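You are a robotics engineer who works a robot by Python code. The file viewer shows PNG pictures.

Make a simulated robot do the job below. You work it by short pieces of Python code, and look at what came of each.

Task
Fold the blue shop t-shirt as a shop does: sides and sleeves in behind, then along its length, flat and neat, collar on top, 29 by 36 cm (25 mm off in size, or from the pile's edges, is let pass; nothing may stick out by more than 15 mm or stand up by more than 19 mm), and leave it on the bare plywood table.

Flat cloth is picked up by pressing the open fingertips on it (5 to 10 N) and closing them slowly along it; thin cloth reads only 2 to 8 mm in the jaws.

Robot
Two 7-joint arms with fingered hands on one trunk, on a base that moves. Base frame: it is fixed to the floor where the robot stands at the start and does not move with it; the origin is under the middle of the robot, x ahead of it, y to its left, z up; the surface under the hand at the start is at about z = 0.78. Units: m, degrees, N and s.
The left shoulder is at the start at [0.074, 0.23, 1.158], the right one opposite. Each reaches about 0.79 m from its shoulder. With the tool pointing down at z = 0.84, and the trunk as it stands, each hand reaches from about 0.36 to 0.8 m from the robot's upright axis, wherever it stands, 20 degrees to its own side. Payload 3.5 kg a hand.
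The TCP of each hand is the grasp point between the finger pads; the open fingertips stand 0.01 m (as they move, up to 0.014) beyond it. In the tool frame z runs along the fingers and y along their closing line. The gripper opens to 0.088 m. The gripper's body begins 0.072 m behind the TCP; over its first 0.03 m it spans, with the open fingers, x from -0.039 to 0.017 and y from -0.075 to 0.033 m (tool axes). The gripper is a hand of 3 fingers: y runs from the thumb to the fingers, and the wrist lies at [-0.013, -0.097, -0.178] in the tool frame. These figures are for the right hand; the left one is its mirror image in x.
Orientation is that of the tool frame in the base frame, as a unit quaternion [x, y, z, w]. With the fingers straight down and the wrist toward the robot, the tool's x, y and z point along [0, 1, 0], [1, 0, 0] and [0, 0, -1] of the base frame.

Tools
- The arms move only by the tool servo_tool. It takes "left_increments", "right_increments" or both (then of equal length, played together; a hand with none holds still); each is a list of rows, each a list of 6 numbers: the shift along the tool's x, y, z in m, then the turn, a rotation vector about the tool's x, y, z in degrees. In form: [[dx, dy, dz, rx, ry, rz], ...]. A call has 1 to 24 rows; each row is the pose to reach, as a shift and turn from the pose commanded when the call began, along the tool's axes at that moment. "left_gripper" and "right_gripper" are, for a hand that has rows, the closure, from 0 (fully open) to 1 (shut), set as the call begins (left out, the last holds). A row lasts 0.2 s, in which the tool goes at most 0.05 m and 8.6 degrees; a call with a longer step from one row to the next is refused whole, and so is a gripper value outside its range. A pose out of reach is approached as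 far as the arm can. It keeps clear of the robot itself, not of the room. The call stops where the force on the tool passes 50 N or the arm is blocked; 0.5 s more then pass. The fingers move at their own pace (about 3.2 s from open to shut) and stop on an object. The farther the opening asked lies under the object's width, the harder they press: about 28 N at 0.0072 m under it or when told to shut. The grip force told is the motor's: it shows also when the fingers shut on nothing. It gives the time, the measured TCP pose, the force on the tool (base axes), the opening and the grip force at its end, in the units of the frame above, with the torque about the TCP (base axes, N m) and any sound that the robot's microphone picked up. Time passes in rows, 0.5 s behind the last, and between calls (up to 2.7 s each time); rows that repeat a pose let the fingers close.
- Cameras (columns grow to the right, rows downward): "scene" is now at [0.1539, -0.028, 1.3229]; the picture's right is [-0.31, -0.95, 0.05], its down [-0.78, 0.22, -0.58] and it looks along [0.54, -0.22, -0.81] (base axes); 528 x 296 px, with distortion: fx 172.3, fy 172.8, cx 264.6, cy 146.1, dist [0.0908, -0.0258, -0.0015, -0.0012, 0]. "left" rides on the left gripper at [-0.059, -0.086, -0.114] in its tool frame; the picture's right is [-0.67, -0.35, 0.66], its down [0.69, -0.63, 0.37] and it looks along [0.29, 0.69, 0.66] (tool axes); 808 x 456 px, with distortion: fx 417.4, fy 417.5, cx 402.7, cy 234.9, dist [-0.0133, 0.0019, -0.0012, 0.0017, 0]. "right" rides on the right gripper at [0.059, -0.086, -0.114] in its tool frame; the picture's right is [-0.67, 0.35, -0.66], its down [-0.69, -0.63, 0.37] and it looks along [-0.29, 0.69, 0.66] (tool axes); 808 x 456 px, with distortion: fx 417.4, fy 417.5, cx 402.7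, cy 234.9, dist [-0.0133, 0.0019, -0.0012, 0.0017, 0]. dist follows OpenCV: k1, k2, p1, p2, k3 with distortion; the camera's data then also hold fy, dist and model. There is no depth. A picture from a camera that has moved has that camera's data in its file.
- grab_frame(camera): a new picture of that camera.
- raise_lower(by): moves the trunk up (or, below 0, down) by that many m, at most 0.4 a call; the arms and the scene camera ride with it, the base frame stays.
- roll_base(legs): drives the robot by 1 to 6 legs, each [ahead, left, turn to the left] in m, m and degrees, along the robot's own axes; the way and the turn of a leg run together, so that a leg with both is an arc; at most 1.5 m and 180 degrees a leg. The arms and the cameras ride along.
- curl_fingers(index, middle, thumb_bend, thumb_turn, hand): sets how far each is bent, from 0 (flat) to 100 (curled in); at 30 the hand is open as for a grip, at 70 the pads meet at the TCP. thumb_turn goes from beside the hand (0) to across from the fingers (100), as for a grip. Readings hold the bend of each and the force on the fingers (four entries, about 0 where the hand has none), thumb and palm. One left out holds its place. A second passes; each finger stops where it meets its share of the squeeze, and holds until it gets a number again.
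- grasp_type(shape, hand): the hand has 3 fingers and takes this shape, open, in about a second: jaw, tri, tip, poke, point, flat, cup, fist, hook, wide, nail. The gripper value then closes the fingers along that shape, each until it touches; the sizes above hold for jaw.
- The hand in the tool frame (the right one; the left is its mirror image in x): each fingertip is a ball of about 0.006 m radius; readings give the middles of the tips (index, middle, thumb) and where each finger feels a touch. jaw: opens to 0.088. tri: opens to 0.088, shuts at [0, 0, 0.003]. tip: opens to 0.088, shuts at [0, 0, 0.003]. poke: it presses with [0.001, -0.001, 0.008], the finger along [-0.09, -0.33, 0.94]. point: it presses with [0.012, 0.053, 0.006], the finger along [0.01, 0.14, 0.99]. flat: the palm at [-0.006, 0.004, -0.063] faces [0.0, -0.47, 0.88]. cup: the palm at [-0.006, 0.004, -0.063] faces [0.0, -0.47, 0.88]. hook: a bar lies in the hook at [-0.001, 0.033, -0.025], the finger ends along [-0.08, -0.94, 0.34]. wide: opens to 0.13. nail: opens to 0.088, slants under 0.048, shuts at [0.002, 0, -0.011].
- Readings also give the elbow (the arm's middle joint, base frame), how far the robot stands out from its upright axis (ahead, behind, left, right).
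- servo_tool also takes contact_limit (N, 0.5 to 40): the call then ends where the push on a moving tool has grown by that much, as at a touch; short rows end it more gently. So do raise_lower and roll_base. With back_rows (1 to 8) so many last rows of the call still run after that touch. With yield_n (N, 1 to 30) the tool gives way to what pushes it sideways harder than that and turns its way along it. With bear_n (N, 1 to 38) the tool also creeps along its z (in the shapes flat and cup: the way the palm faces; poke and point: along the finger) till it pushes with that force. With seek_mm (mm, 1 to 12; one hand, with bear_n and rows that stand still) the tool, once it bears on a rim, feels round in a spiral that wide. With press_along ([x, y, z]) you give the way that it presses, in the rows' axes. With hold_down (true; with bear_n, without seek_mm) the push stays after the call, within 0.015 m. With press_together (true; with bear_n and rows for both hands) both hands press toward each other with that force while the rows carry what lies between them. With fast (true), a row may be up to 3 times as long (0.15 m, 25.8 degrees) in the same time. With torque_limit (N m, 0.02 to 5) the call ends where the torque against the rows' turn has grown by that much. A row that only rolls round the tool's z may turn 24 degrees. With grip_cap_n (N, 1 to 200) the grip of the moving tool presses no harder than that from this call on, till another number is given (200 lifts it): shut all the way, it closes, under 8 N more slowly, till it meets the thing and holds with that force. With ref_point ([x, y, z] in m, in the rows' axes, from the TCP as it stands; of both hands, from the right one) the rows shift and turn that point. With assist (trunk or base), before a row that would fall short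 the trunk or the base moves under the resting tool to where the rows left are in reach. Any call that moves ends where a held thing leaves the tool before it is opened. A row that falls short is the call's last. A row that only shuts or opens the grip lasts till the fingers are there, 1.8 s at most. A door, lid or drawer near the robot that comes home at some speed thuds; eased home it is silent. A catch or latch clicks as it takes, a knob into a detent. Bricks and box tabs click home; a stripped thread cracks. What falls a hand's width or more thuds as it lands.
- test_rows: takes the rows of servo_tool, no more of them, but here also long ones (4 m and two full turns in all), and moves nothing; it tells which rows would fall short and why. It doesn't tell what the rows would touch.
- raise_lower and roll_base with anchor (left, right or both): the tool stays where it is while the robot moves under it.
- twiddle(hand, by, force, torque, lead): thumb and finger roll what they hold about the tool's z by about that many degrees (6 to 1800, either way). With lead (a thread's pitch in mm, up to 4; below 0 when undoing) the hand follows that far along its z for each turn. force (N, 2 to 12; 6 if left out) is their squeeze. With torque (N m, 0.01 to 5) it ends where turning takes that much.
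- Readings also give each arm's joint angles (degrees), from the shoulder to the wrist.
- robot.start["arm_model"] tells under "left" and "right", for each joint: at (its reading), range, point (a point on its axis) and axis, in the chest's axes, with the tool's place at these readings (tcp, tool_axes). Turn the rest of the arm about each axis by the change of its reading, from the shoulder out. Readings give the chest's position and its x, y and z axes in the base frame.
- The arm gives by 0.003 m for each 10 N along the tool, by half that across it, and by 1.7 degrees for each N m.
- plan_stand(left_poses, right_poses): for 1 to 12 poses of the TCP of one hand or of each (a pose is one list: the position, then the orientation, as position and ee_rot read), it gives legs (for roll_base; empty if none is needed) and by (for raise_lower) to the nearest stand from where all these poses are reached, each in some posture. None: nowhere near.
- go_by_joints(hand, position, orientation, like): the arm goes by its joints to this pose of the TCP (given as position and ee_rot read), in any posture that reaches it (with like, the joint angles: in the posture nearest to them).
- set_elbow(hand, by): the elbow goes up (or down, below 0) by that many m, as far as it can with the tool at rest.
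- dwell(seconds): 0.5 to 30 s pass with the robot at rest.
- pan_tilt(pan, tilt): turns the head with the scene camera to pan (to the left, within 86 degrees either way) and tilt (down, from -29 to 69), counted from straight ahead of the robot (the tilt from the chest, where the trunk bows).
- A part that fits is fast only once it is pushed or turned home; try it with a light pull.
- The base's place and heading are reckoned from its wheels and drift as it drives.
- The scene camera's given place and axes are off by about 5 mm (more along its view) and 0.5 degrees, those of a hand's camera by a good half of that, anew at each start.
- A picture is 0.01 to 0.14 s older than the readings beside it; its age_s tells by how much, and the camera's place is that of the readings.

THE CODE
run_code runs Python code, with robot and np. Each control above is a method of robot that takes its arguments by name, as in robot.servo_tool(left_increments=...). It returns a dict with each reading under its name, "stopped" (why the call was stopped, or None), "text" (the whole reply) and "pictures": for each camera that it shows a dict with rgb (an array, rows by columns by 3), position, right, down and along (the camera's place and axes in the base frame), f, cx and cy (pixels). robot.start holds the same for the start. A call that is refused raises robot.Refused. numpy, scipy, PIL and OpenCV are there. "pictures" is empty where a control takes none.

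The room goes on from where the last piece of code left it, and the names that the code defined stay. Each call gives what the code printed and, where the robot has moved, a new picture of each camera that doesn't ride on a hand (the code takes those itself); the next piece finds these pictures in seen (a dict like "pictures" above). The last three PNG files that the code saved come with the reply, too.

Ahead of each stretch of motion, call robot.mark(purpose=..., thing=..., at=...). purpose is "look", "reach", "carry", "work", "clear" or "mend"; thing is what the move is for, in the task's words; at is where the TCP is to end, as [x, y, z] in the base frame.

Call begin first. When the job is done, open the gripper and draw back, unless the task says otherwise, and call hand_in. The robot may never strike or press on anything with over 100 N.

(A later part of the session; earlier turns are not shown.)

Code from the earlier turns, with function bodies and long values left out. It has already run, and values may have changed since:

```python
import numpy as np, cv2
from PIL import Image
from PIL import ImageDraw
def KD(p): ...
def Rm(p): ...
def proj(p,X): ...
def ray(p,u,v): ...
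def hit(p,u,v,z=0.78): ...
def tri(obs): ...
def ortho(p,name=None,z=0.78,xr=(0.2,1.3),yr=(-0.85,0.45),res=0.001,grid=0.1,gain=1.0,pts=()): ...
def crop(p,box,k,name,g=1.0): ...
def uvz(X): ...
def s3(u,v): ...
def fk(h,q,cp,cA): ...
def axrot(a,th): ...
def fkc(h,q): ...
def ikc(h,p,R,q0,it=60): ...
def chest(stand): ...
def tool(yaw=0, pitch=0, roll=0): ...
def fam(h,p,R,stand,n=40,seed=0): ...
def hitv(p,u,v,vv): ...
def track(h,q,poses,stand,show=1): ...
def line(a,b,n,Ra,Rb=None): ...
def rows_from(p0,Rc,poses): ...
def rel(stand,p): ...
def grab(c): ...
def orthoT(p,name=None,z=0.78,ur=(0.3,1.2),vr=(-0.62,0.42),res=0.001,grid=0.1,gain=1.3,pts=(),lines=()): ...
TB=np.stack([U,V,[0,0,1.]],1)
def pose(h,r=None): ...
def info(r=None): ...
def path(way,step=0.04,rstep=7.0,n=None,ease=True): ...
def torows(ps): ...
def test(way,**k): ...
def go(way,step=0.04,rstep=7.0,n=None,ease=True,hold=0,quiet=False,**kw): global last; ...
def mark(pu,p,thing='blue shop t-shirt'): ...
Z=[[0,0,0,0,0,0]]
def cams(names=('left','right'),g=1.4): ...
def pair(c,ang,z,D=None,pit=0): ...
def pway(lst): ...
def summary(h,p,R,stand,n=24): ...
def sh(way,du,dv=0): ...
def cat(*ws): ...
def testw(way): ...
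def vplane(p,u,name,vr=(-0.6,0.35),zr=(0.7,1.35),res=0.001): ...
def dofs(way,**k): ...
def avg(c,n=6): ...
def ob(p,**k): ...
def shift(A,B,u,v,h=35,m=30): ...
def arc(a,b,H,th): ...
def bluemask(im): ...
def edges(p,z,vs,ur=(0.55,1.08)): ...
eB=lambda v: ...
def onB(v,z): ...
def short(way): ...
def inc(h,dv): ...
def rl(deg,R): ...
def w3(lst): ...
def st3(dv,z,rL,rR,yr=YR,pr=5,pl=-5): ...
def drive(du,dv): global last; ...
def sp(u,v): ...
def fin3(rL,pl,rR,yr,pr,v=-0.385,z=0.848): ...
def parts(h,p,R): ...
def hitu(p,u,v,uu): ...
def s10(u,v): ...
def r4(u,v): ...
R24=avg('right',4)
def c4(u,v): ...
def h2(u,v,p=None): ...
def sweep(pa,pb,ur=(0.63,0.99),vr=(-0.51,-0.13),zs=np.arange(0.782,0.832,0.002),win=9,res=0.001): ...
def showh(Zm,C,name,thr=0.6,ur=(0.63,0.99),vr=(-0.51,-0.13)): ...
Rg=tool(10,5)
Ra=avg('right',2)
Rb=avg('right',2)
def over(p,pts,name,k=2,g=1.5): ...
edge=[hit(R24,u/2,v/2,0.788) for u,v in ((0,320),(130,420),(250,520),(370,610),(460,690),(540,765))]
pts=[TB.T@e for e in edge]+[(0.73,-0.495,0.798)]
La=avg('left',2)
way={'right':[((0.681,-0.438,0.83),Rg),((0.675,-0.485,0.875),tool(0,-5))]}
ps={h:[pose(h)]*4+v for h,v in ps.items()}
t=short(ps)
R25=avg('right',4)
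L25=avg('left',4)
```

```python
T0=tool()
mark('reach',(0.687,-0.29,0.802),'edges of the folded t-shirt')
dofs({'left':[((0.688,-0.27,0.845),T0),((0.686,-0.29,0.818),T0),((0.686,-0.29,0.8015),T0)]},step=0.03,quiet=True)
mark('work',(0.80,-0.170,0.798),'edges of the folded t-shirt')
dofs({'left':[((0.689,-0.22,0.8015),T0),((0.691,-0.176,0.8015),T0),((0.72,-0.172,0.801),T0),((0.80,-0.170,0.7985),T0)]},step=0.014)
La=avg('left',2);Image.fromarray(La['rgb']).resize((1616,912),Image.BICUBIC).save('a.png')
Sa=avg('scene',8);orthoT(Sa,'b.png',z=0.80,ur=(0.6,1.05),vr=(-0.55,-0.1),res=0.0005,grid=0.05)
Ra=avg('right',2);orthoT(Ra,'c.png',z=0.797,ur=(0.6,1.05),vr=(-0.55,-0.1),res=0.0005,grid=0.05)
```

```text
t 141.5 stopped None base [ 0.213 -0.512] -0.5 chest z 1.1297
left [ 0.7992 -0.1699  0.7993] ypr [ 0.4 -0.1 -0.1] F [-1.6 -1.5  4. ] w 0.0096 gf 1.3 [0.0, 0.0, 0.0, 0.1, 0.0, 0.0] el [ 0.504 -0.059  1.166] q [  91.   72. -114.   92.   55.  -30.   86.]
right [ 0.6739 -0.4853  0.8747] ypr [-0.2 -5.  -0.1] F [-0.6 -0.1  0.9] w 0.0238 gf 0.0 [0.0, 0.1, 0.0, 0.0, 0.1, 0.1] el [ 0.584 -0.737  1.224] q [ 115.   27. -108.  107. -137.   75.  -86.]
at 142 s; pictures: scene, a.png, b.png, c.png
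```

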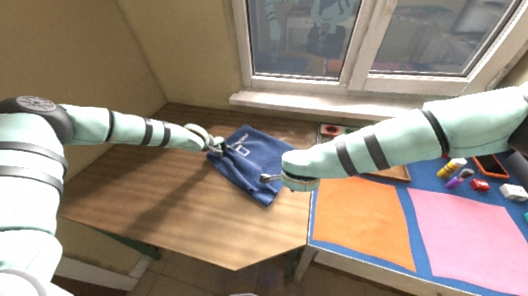

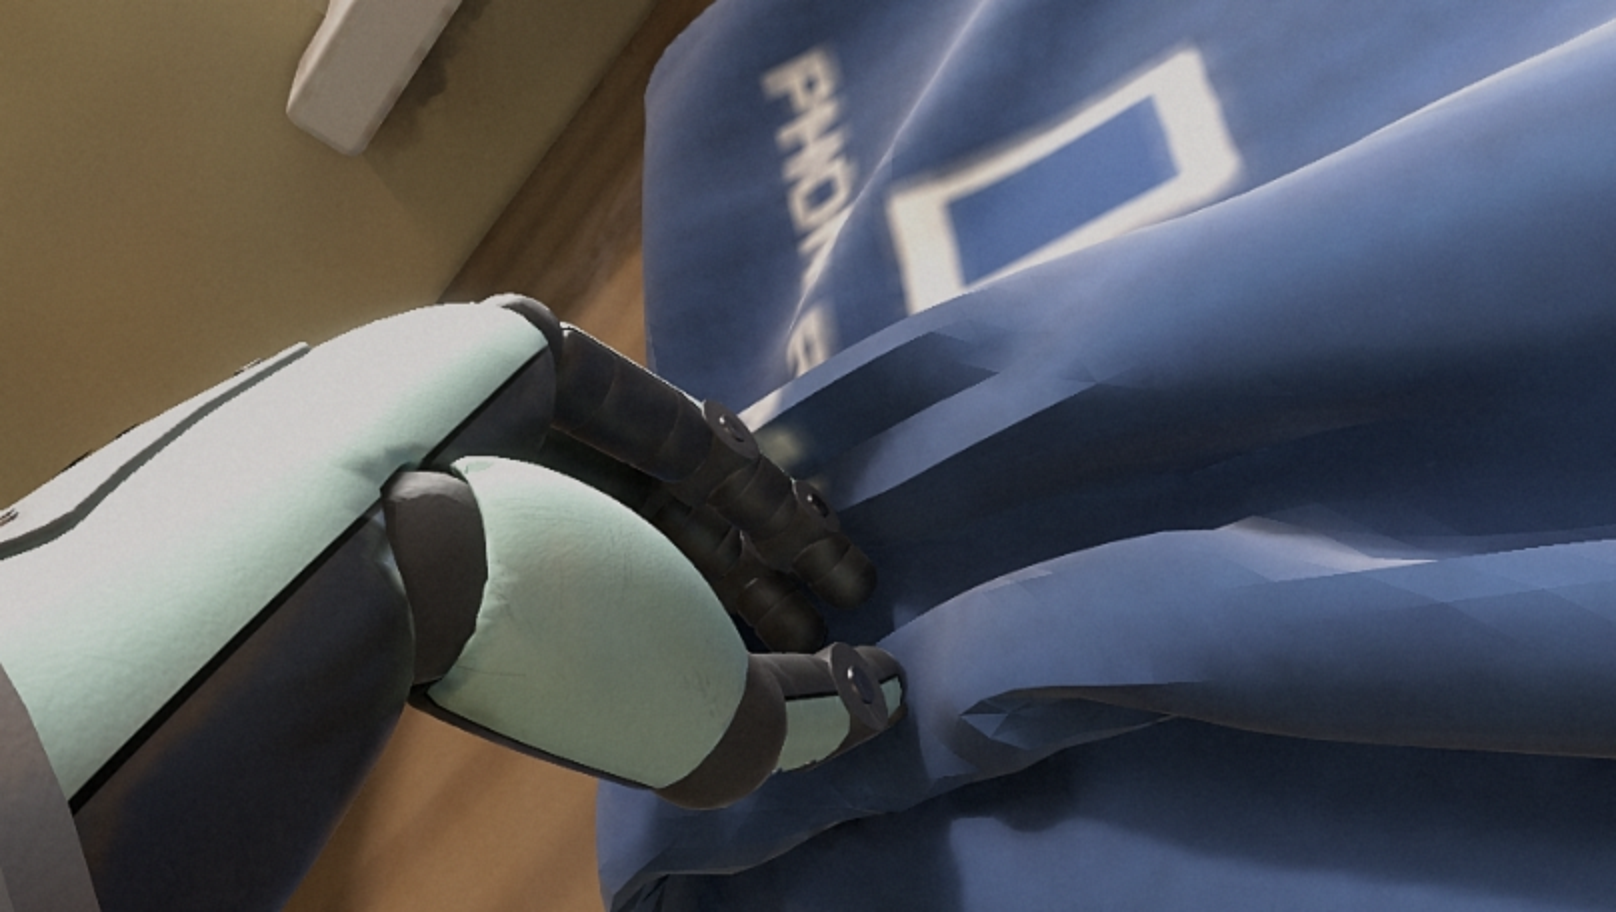

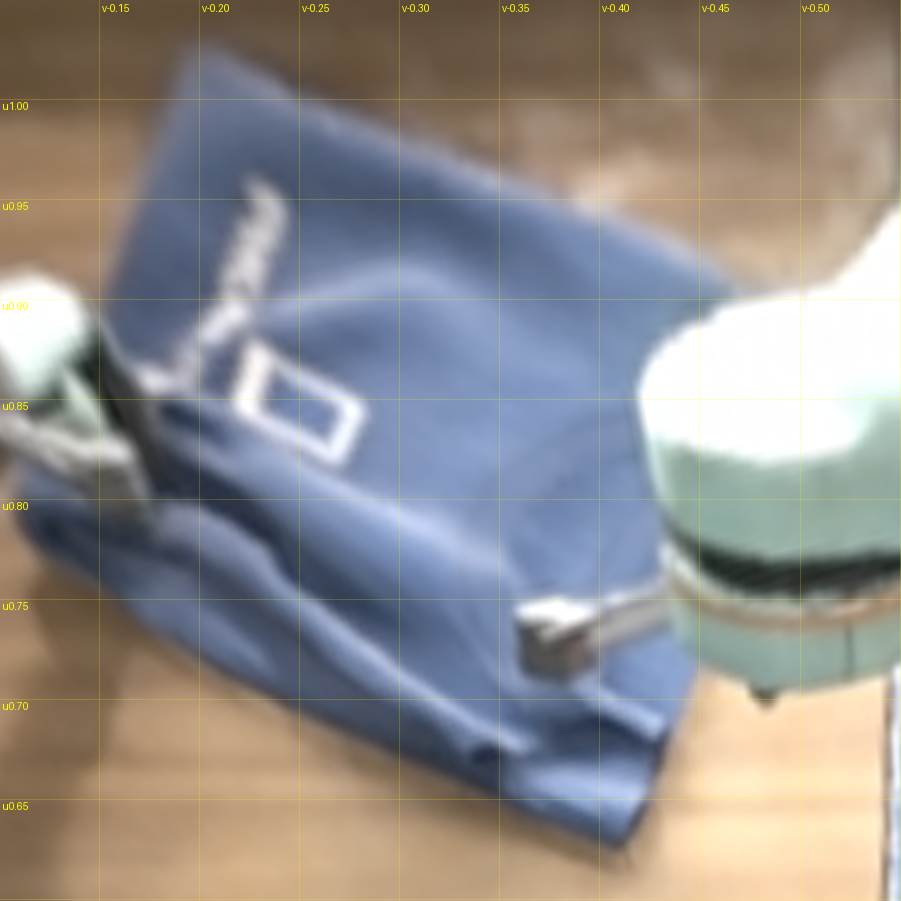

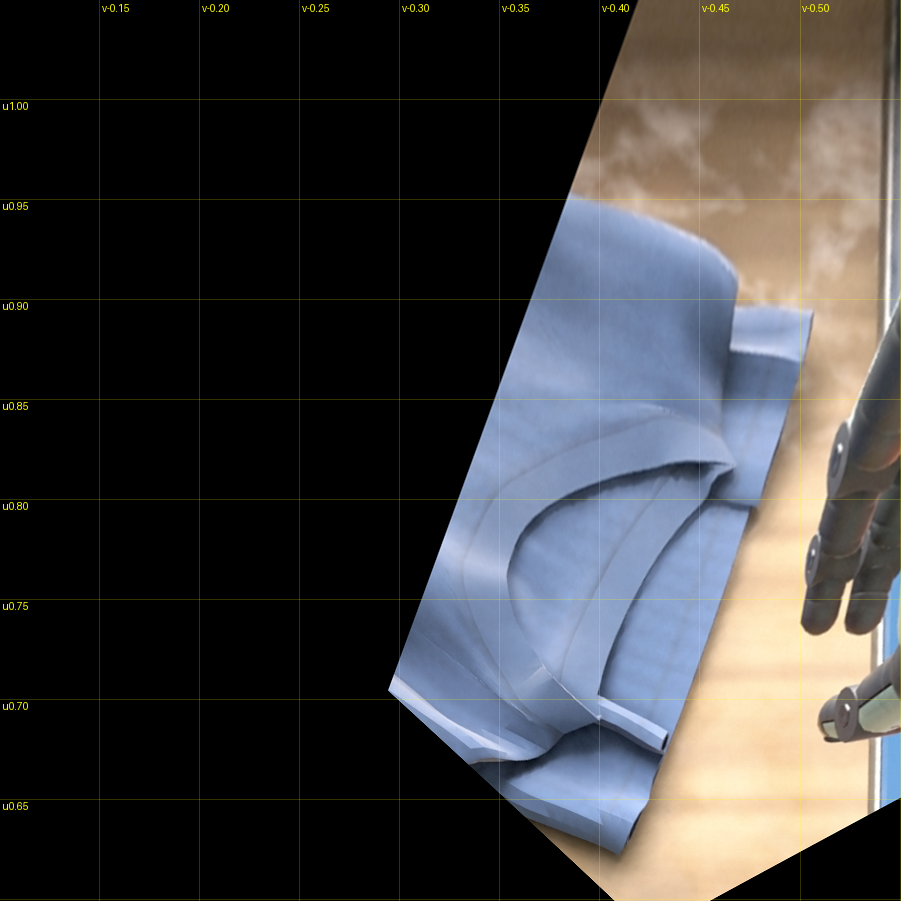

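```python
print(info() if False else '')
info()
import inspect
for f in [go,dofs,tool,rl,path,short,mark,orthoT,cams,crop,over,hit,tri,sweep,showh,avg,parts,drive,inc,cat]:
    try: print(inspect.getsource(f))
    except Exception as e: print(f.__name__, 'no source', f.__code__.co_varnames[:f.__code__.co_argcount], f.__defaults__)
```

```text
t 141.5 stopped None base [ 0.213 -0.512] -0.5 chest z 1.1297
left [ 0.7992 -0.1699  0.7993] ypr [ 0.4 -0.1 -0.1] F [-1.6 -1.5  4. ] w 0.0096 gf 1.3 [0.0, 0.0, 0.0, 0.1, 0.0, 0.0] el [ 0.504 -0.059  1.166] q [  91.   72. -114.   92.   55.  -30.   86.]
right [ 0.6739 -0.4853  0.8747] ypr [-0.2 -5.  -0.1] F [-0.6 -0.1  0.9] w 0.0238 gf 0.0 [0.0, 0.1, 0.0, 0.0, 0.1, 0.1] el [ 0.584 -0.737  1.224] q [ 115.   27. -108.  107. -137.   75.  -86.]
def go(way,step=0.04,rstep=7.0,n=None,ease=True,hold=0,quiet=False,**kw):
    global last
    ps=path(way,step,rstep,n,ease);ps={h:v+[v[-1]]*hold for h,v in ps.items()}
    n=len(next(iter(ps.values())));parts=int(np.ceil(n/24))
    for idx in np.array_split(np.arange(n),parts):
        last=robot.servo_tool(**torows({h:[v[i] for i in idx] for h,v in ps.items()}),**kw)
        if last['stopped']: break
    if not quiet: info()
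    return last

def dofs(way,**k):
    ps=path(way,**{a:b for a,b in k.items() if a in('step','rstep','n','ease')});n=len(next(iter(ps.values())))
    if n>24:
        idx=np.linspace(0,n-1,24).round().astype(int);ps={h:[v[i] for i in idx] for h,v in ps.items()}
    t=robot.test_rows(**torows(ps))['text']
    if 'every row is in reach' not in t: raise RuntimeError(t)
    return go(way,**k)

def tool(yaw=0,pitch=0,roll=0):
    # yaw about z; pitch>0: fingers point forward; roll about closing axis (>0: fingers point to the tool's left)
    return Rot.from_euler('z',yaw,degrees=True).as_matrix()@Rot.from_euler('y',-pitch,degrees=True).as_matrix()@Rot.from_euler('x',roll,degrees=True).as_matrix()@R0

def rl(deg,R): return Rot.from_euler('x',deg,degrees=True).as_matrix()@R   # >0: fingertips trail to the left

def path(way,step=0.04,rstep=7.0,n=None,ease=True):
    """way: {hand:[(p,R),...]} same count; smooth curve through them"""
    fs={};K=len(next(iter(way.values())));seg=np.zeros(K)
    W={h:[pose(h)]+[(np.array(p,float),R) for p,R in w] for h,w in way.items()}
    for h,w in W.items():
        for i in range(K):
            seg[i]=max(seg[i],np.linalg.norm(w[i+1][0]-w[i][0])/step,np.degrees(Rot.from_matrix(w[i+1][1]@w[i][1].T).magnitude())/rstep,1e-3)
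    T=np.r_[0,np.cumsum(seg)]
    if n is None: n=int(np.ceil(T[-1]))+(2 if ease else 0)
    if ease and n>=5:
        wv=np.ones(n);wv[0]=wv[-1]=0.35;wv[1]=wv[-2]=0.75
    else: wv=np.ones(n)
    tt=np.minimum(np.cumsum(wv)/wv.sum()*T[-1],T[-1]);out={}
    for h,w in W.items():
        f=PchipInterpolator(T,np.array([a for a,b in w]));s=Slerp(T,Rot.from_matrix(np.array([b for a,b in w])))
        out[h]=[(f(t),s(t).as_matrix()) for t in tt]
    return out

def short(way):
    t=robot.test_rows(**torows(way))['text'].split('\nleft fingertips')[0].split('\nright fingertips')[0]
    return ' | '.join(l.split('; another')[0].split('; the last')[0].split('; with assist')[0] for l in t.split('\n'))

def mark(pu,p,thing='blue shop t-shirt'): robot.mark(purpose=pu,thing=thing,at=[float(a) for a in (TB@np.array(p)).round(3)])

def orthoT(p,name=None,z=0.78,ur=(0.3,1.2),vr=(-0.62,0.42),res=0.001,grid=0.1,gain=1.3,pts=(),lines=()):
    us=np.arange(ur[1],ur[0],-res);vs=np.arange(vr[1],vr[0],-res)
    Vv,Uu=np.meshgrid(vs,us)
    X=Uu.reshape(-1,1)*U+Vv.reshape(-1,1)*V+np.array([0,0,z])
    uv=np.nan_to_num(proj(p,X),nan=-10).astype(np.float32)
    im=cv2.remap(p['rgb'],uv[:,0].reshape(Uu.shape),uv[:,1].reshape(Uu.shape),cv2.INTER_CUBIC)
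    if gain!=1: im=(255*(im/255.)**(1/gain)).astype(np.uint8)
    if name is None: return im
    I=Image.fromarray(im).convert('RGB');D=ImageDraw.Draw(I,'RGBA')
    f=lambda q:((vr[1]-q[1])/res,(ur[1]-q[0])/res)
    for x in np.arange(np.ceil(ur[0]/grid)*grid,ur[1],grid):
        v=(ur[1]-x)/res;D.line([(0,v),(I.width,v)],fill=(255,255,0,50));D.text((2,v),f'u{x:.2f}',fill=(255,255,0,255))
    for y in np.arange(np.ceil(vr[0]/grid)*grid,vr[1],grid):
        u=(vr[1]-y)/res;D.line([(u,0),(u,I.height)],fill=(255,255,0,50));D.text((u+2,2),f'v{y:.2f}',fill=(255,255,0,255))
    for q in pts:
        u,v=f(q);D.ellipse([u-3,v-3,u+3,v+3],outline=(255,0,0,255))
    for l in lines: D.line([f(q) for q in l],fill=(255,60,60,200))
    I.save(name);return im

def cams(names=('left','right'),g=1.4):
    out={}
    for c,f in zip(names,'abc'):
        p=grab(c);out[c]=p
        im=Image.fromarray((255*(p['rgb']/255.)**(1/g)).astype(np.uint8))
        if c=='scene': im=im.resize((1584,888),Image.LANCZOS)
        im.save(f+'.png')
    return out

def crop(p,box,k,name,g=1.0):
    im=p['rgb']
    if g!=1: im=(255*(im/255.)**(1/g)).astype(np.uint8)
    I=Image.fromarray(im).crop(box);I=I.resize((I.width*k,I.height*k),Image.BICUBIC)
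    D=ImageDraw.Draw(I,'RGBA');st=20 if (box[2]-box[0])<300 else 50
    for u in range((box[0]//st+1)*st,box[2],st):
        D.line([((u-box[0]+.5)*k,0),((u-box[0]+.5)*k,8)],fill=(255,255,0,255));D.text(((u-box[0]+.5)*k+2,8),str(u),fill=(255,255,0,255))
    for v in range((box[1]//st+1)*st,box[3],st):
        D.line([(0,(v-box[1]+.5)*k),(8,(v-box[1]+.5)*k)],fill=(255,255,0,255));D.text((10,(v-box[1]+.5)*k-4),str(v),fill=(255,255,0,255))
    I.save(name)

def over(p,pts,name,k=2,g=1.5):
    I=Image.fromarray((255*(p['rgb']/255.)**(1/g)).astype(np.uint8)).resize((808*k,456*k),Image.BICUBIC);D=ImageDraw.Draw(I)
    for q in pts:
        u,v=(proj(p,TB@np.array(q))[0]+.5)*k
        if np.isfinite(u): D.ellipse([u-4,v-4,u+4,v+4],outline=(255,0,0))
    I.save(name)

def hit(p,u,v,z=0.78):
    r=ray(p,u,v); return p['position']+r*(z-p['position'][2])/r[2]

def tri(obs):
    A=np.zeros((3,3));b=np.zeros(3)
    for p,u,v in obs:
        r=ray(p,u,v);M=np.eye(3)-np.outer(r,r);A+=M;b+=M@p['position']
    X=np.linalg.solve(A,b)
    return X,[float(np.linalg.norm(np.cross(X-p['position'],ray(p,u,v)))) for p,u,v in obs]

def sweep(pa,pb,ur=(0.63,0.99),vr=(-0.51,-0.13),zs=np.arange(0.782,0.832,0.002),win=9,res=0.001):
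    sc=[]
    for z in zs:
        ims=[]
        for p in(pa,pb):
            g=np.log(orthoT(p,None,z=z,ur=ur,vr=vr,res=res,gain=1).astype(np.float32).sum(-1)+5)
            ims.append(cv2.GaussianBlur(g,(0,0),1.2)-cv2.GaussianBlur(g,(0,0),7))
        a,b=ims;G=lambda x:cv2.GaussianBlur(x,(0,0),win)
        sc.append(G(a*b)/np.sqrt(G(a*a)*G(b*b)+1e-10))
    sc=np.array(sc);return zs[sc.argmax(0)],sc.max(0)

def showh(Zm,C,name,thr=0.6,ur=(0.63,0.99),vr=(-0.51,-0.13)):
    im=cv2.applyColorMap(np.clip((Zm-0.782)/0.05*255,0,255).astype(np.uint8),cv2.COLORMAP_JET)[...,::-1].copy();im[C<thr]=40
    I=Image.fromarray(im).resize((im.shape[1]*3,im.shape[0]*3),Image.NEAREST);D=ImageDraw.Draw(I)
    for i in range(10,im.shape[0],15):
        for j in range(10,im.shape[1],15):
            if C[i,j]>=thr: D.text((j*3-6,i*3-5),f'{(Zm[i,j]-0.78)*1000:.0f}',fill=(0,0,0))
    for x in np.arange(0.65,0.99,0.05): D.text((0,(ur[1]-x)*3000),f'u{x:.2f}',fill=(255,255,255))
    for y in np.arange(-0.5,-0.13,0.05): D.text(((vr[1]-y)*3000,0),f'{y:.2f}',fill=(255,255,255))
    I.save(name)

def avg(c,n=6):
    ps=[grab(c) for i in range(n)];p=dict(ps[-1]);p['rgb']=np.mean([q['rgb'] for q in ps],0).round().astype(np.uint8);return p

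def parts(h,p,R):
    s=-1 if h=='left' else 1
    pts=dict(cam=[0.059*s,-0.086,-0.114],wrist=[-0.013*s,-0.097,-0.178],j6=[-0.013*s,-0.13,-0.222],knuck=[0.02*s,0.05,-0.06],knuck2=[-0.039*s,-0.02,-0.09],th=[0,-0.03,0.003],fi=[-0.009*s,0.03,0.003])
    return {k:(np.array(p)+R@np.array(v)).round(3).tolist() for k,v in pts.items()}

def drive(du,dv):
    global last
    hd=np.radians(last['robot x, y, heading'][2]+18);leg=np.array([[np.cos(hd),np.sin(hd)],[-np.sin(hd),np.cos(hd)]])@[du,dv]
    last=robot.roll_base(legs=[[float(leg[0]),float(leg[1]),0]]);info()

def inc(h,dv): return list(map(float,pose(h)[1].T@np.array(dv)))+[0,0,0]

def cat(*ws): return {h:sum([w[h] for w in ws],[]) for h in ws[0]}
at 142 s; pictures: none, as the robot has not moved
```

```python
P={c:avg(c,6) for c in ('left','right','scene')}
orthoT(P['scene'],'a.png',z=0.80,ur=(0.5,1.1),vr=(-0.62,0.0),res=0.0007,grid=0.05,gain=1.4)
Image.fromarray((255*(P['left']['rgb']/255.)**(1/1.5)).astype(np.uint8)).resize((1616,912),Image.BICUBIC).save('b.png')
Image.fromarray((255*(P['right']['rgb']/255.)**(1/1.5)).astype(np.uint8)).resize((1616,912),Image.BICUBIC).save('c.png')
```

```text
at 142 s; pictures: a.png, b.png, c.png
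```

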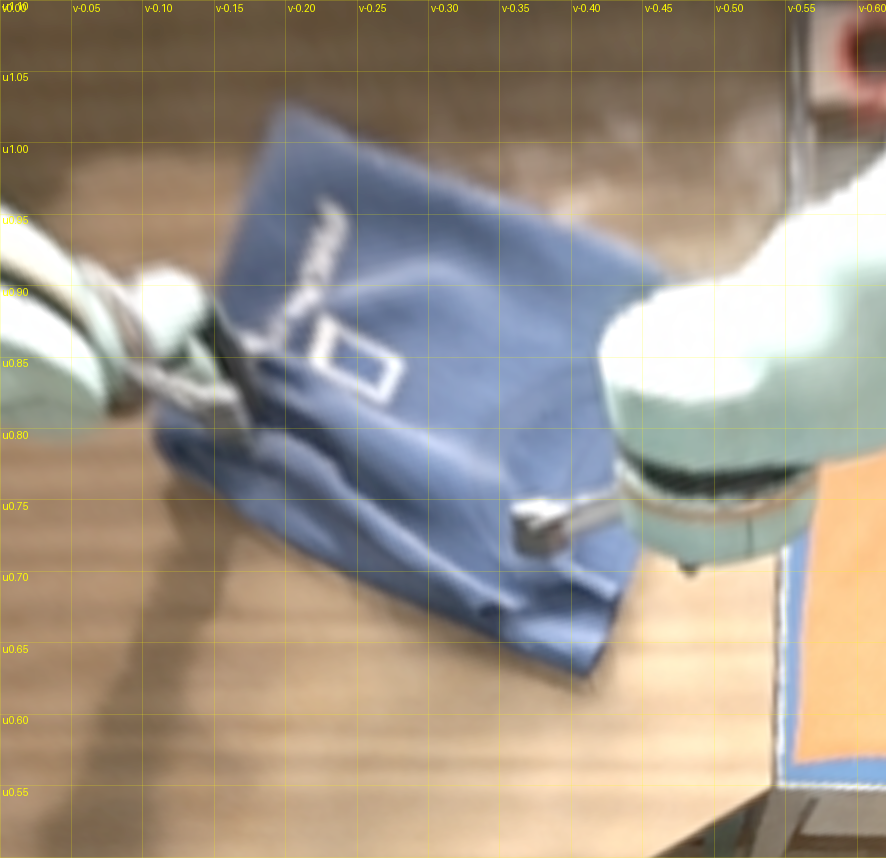

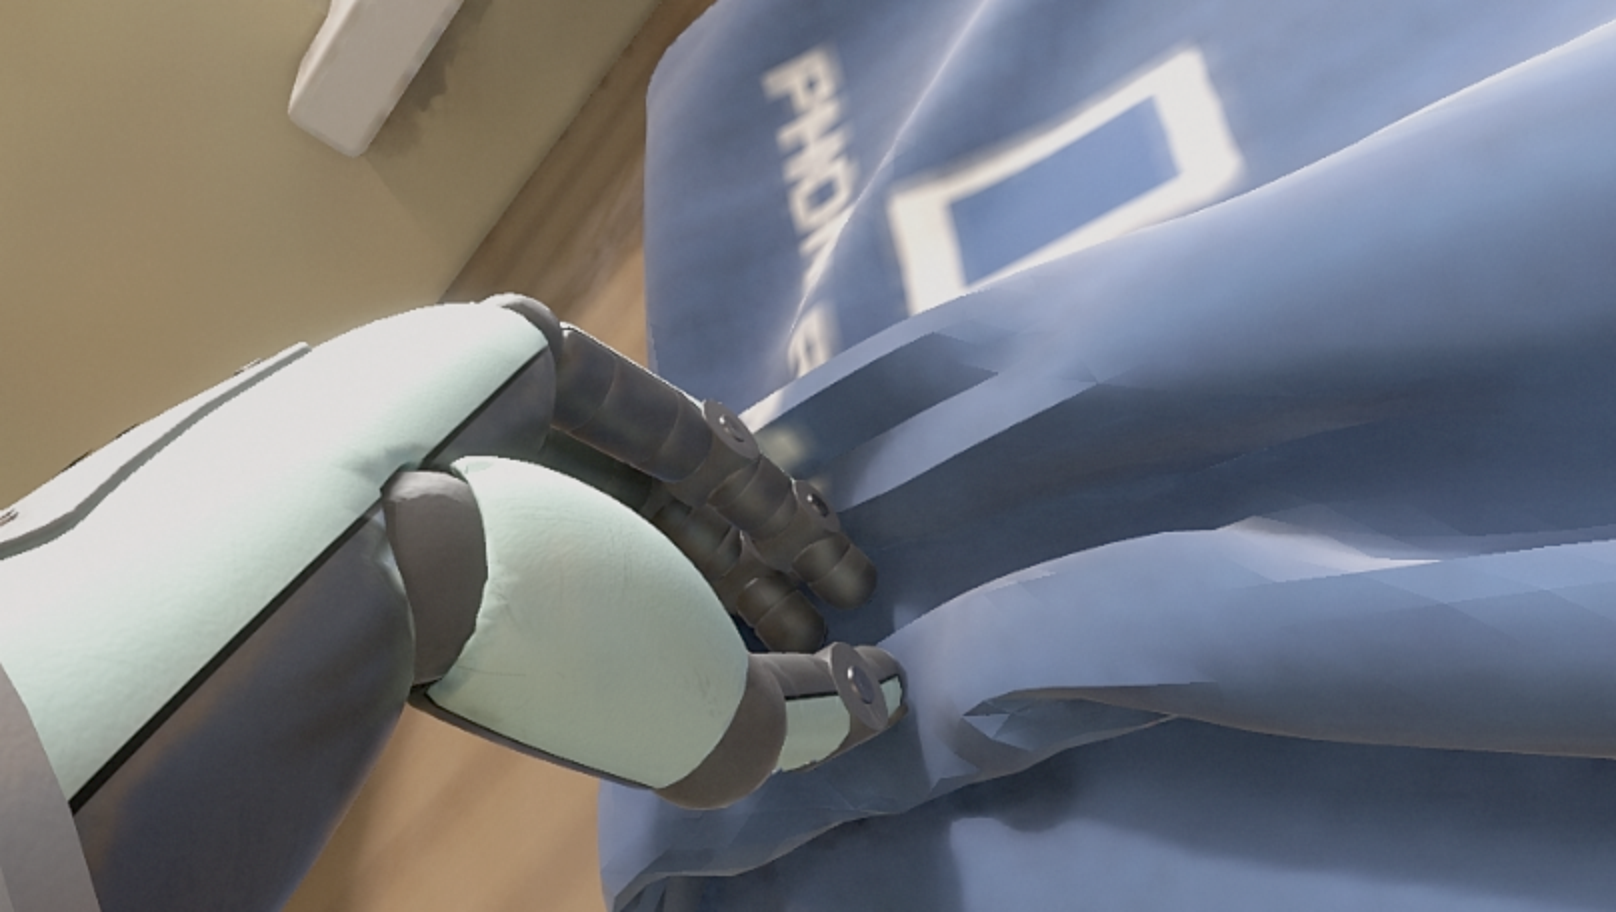

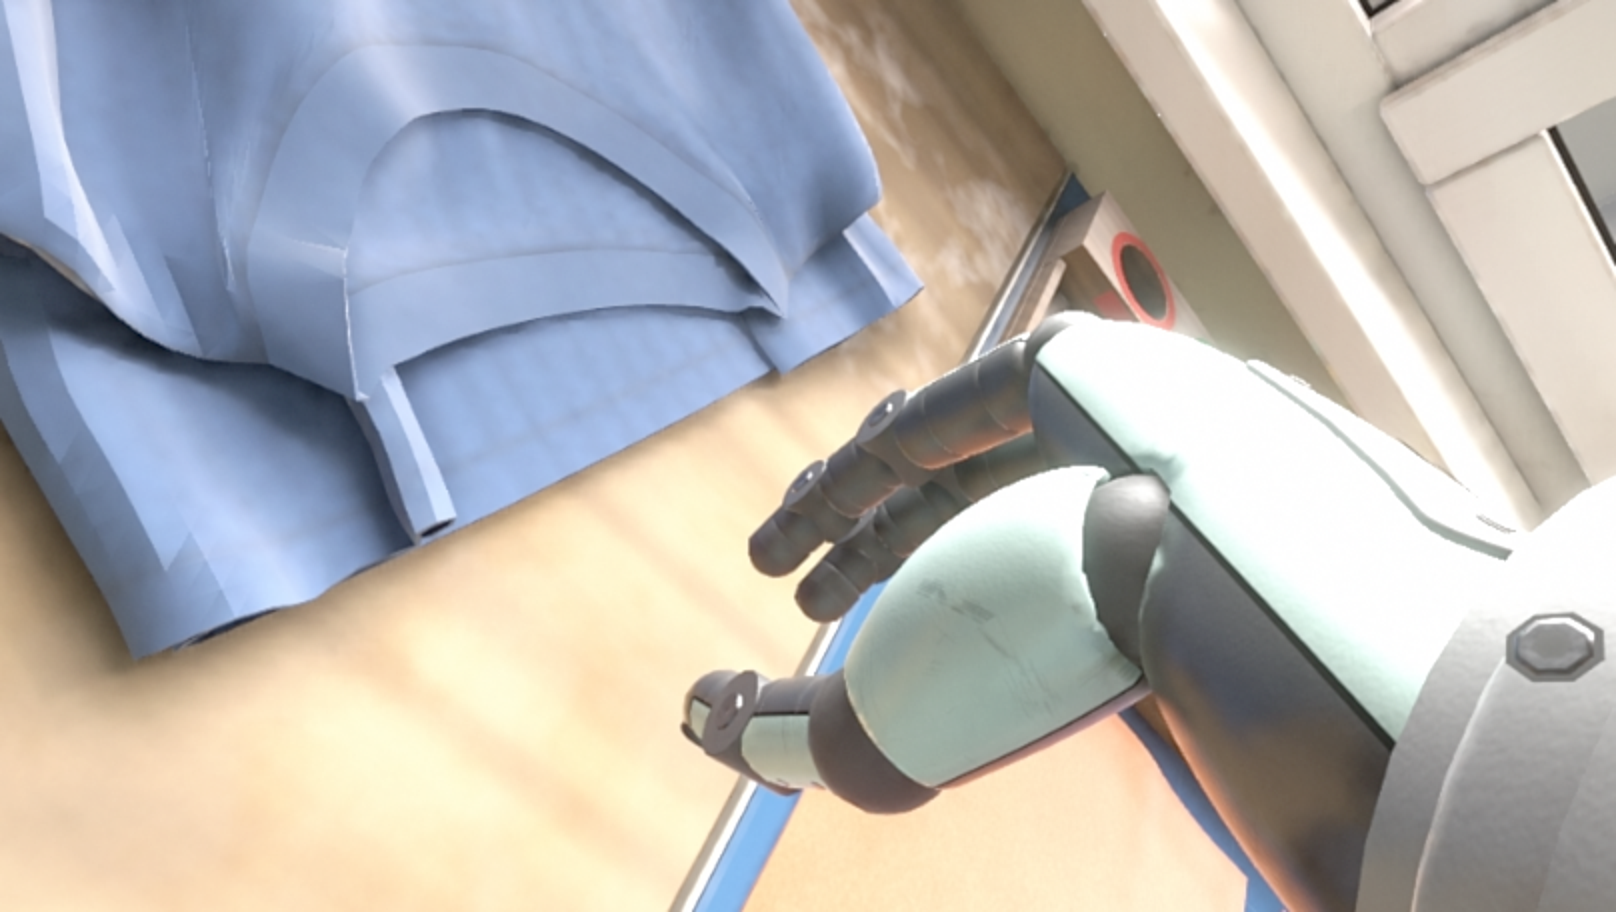

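```python
p,R=pose('left')
mark('mend',[0.755,-0.172,0.799])
dofs({'left':[([0.755,-0.172,0.7988],tool())]},step=0.008)
P={c:avg(c,4) for c in ('left','right','scene')}
def show3(P,ur=(0.5,1.1),vr=(-0.62,0.0)):
    orthoT(P['scene'],'a.png',z=0.80,ur=ur,vr=vr,res=0.0007,grid=0.05,gain=1.4)
    Image.fromarray((255*(P['left']['rgb']/255.)**(1/1.5)).astype(np.uint8)).resize((1616,912),Image.BICUBIC).save('b.png')
    Image.fromarray((255*(P['right']['rgb']/255.)**(1/1.2)).astype(np.uint8)).resize((1616,912),Image.BICUBIC).save('c.png')
show3(P)
```

```text
t 143.7 stopped None base [ 0.213 -0.512] -0.5 chest z 1.1298
left [ 0.7553 -0.1718  0.7984] ypr [0.  0.2 0. ] F [ 1.7 -0.6  0.8] w 0.0104 gf 0.8 [0.0, 0.0, 0.0, 0.0, 0.0, 0.0] el [ 0.475 -0.036  1.166] q [  86.   78. -110.  104.   46.  -36.   94.]
right [ 0.6741 -0.4852  0.875 ] ypr [-0.2 -5.  -0.1] F [-0.5 -0.1  1.1] w 0.0238 gf 0.1 [0.1, 0.0, 0.0, 0.0, 0.1, 0.0] el [ 0.584 -0.737  1.225] q [ 115.   27. -108.  107. -137.   75.  -86.]
at 144 s; pictures: scene, a.png, b.png, c.png
```

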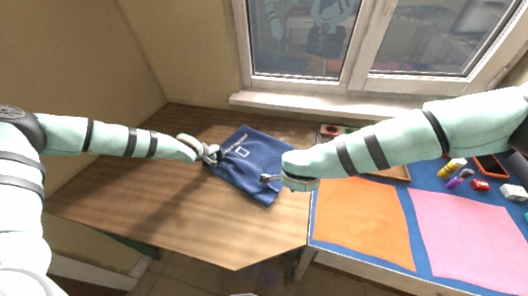

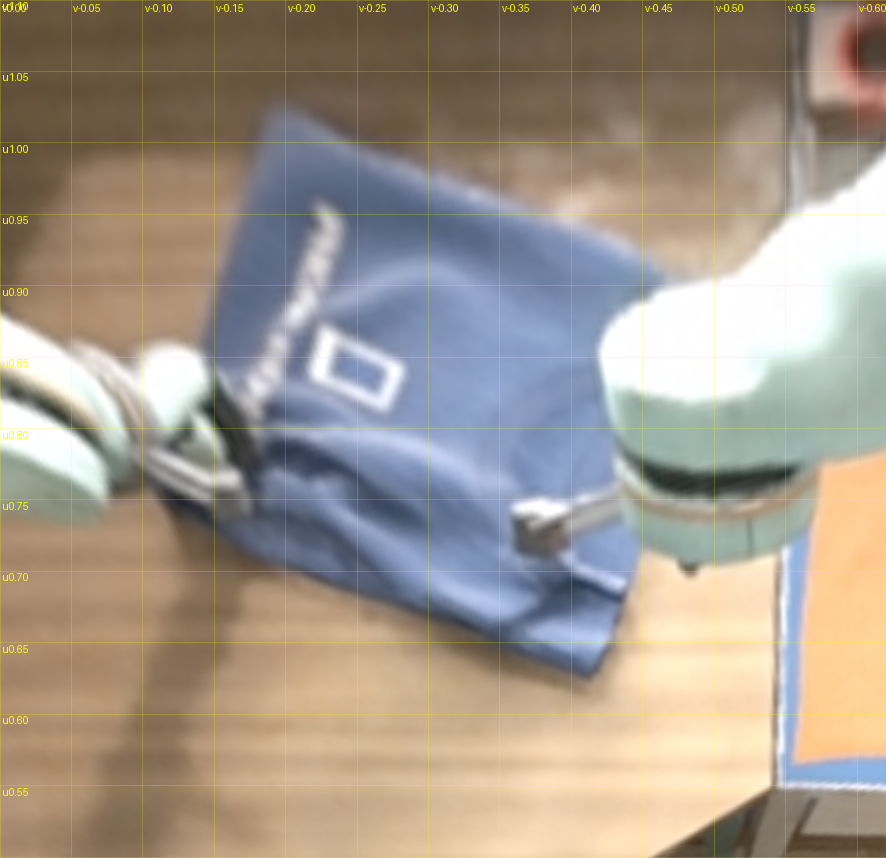

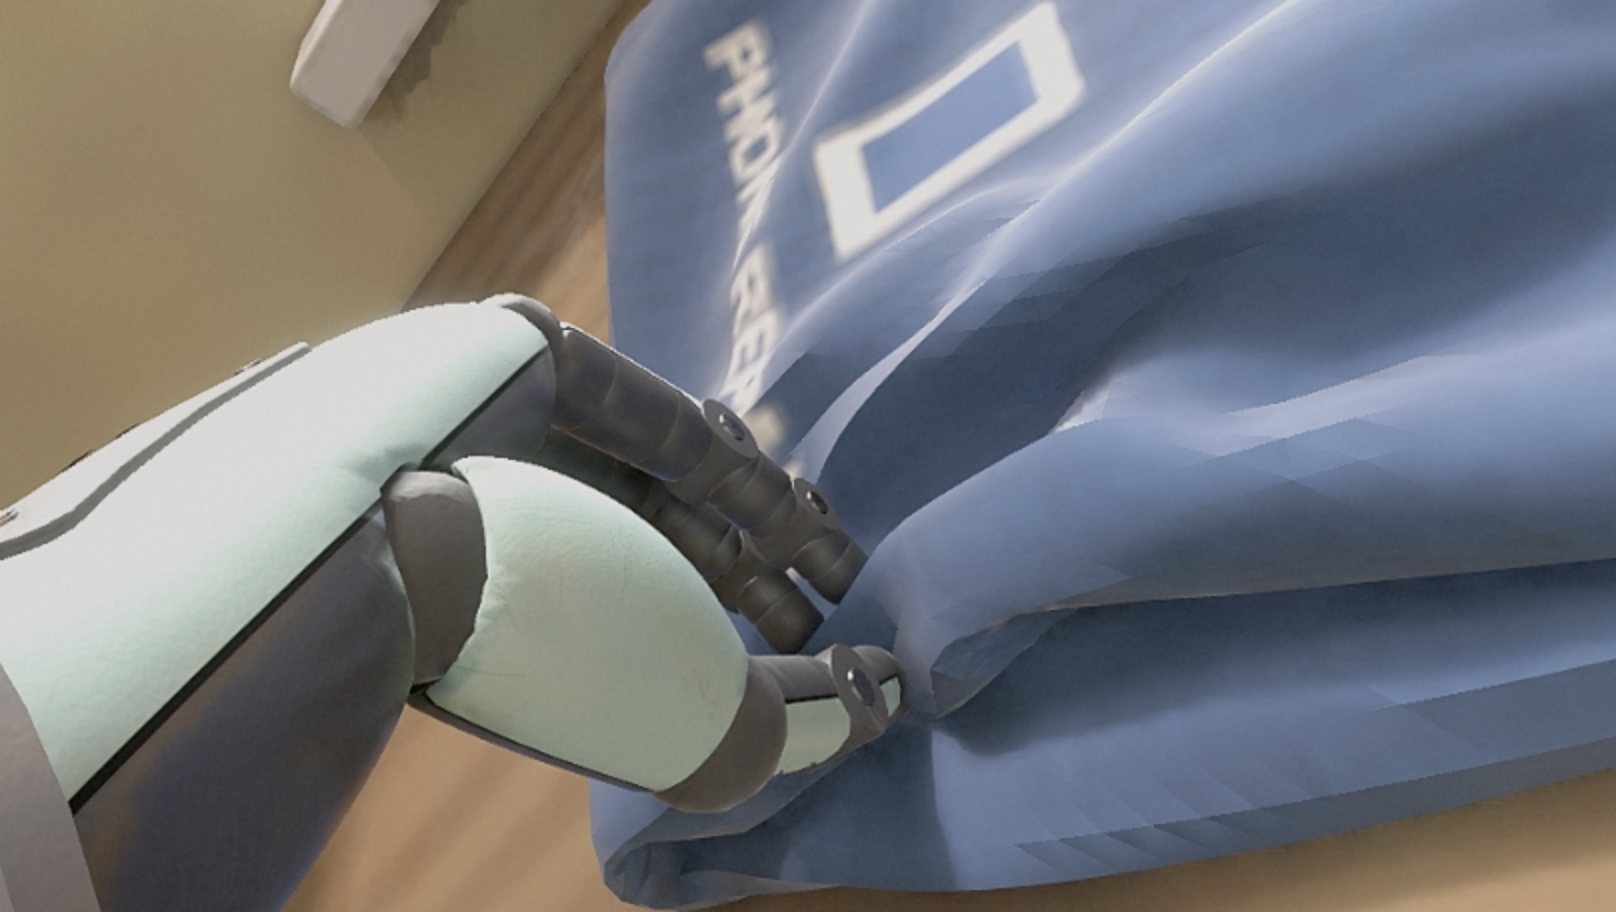

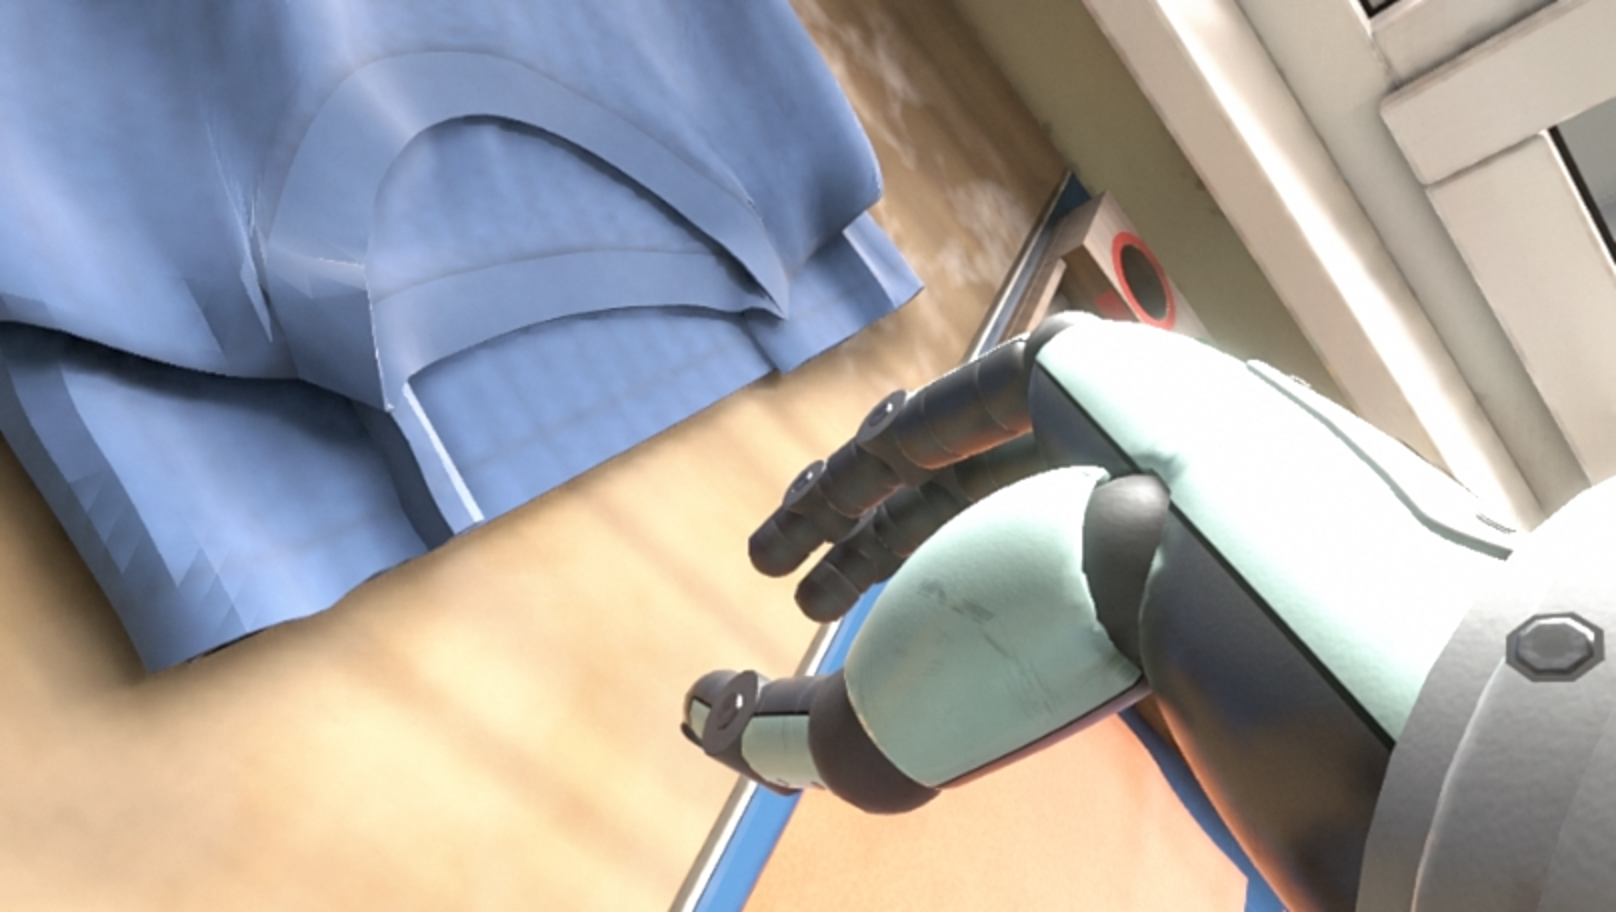

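```python
orthoT(P['left'],'a.png',z=0.797,ur=(0.6,1.06),vr=(-0.42,-0.04),res=0.0005,grid=0.05,gain=1.5)
orthoT(P['right'],'b.png',z=0.79,ur=(0.58,0.98),vr=(-0.56,-0.22),res=0.0005,grid=0.05,gain=1.1)
for nm,(x,y,z) in dict(corner=(608,880,0.792),edge1=(900,888,0.786),edge2=(1600,775,0.786),top1=(945,720,0.80),top2=(1600,560,0.805),farcr=(608,70,0.79)).items():
    print(nm,uvz(hit(P['left'],x/2,y/2,z)))
for nm,(x,y,z) in dict(nh=(148,672,0.782),fh=(923,288,0.782),ncp=(390,410,0.80),fcp=(783,316,0.795),fs=(880,200,0.805),ns=(170,372,0.805),ne=(0,430,0.785)).items():
    print(nm,uvz(hit(P['right'],x/2,y/2,z)))
```

```text
corner [ 0.752 -0.091  0.792]
edge1 [ 0.717 -0.153  0.786]
edge2 [ 0.681 -0.239  0.786]
top1 [ 0.727 -0.181  0.8  ]
top2 [ 0.694 -0.252  0.805]
farcr [ 1.074 -0.186  0.79 ]
nh [ 0.624 -0.412  0.782]
fh [ 0.915 -0.513  0.782]
ncp [ 0.692 -0.406  0.8  ]
fcp [ 0.819 -0.467  0.795]
fs [ 0.898 -0.468  0.805]
ns [ 0.665 -0.374  0.805]
ne [ 0.643 -0.361  0.785]
at 144 s; pictures: a.png, b.png
```

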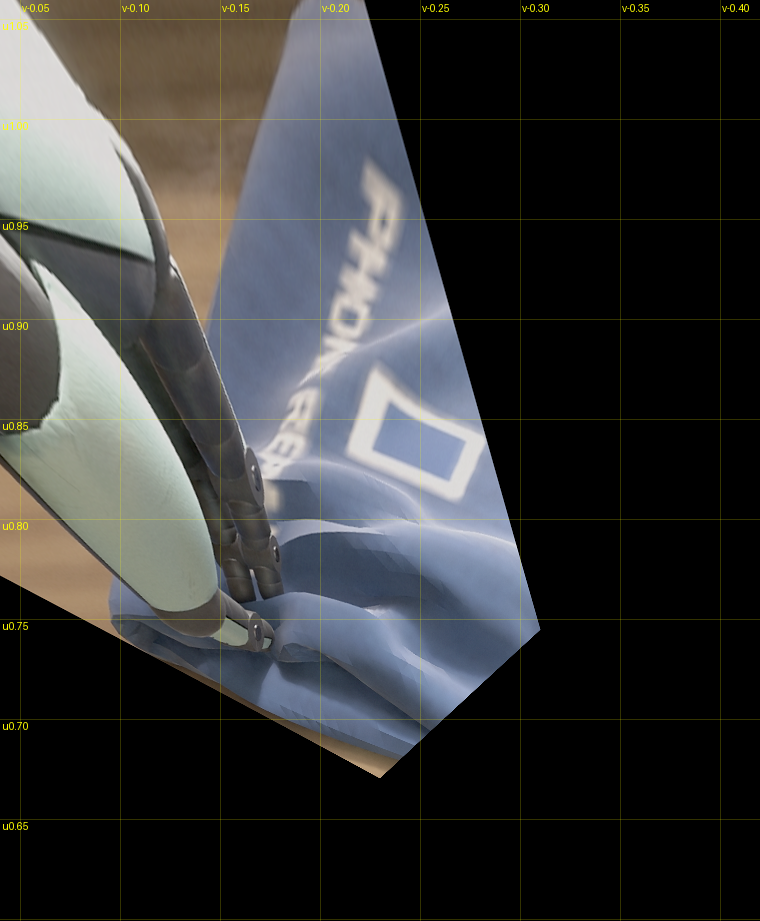

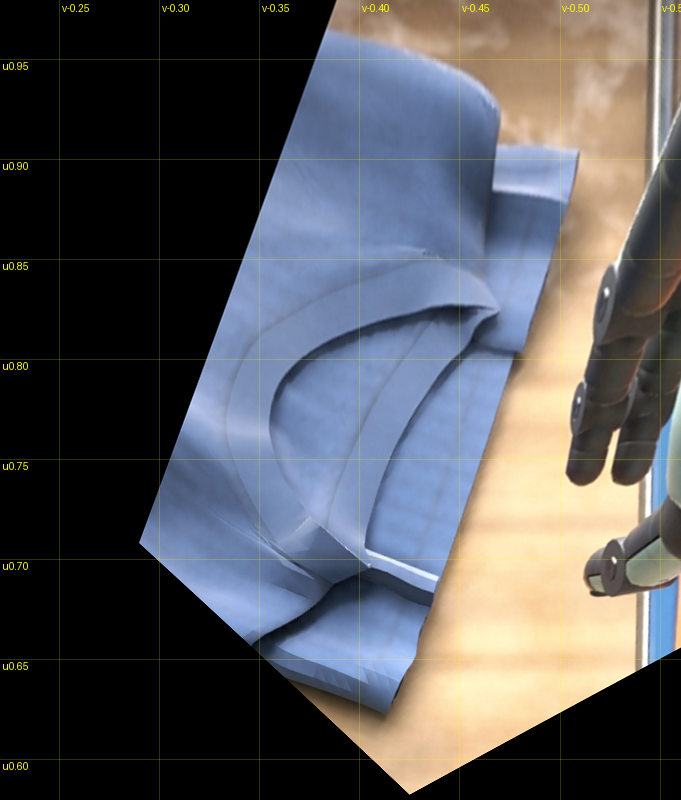

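```python
mark('mend',[0.748,-0.173,0.815])
r=inc('left',[0,0,0.003])
last=robot.servo_tool(left_increments=[r,r,r],left_gripper=1.0);info()
dofs({'left':[([0.748,-0.173,0.815],tool())]},step=0.006)
P={c:avg(c,4) for c in ('left','right','scene')};show3(P)
```

```text
t 144.8 stopped None base [ 0.213 -0.512] -0.5 chest z 1.1298
left [ 0.7556 -0.1716  0.8009] ypr [ 0. -0.  0.] F [ 0.7 -0.1  0.9] w 0.0044 gf 27.8 [0.0, 0.1, 0.0, 0.0, 0.0, 0.0] el [ 0.475 -0.036  1.168] q [  87.   78. -111.  104.   47.  -36.   93.]
right [ 0.6742 -0.4852  0.875 ] ypr [-0.2 -5.  -0.1] F [-0.6  0.2  1. ] w 0.0238 gf 0.0 [0.0, 0.0, 0.1, 0.0, 0.0, 0.0] el [ 0.584 -0.737  1.225] q [ 115.   27. -108.  107. -137.   75.  -86.]
t 146.3 stopped None base [ 0.213 -0.512] -0.5 chest z 1.1298
left [ 0.7479 -0.1733  0.8156] ypr [ 0. -0.  0.] F [ 2.2  0.2 -0.2] w 0.0044 gf 28.1 [0.0, 0.0, 0.1, 0.0, 0.0, 0.1] el [ 0.466 -0.03   1.177] q [  89.   81. -111.  107.   49.  -38.   92.]
right [ 0.6742 -0.4852  0.8749] ypr [-0.2 -5.  -0.1] F [-0.7 -0.   1.2] w 0.0238 gf 0.0 [0.0, 0.0, 0.1, 0.0, 0.0, 0.0] el [ 0.584 -0.737  1.225] q [ 115.   27. -108.  107. -137.   75.  -86.]
at 146 s; pictures: scene, a.png, b.png, c.png
```

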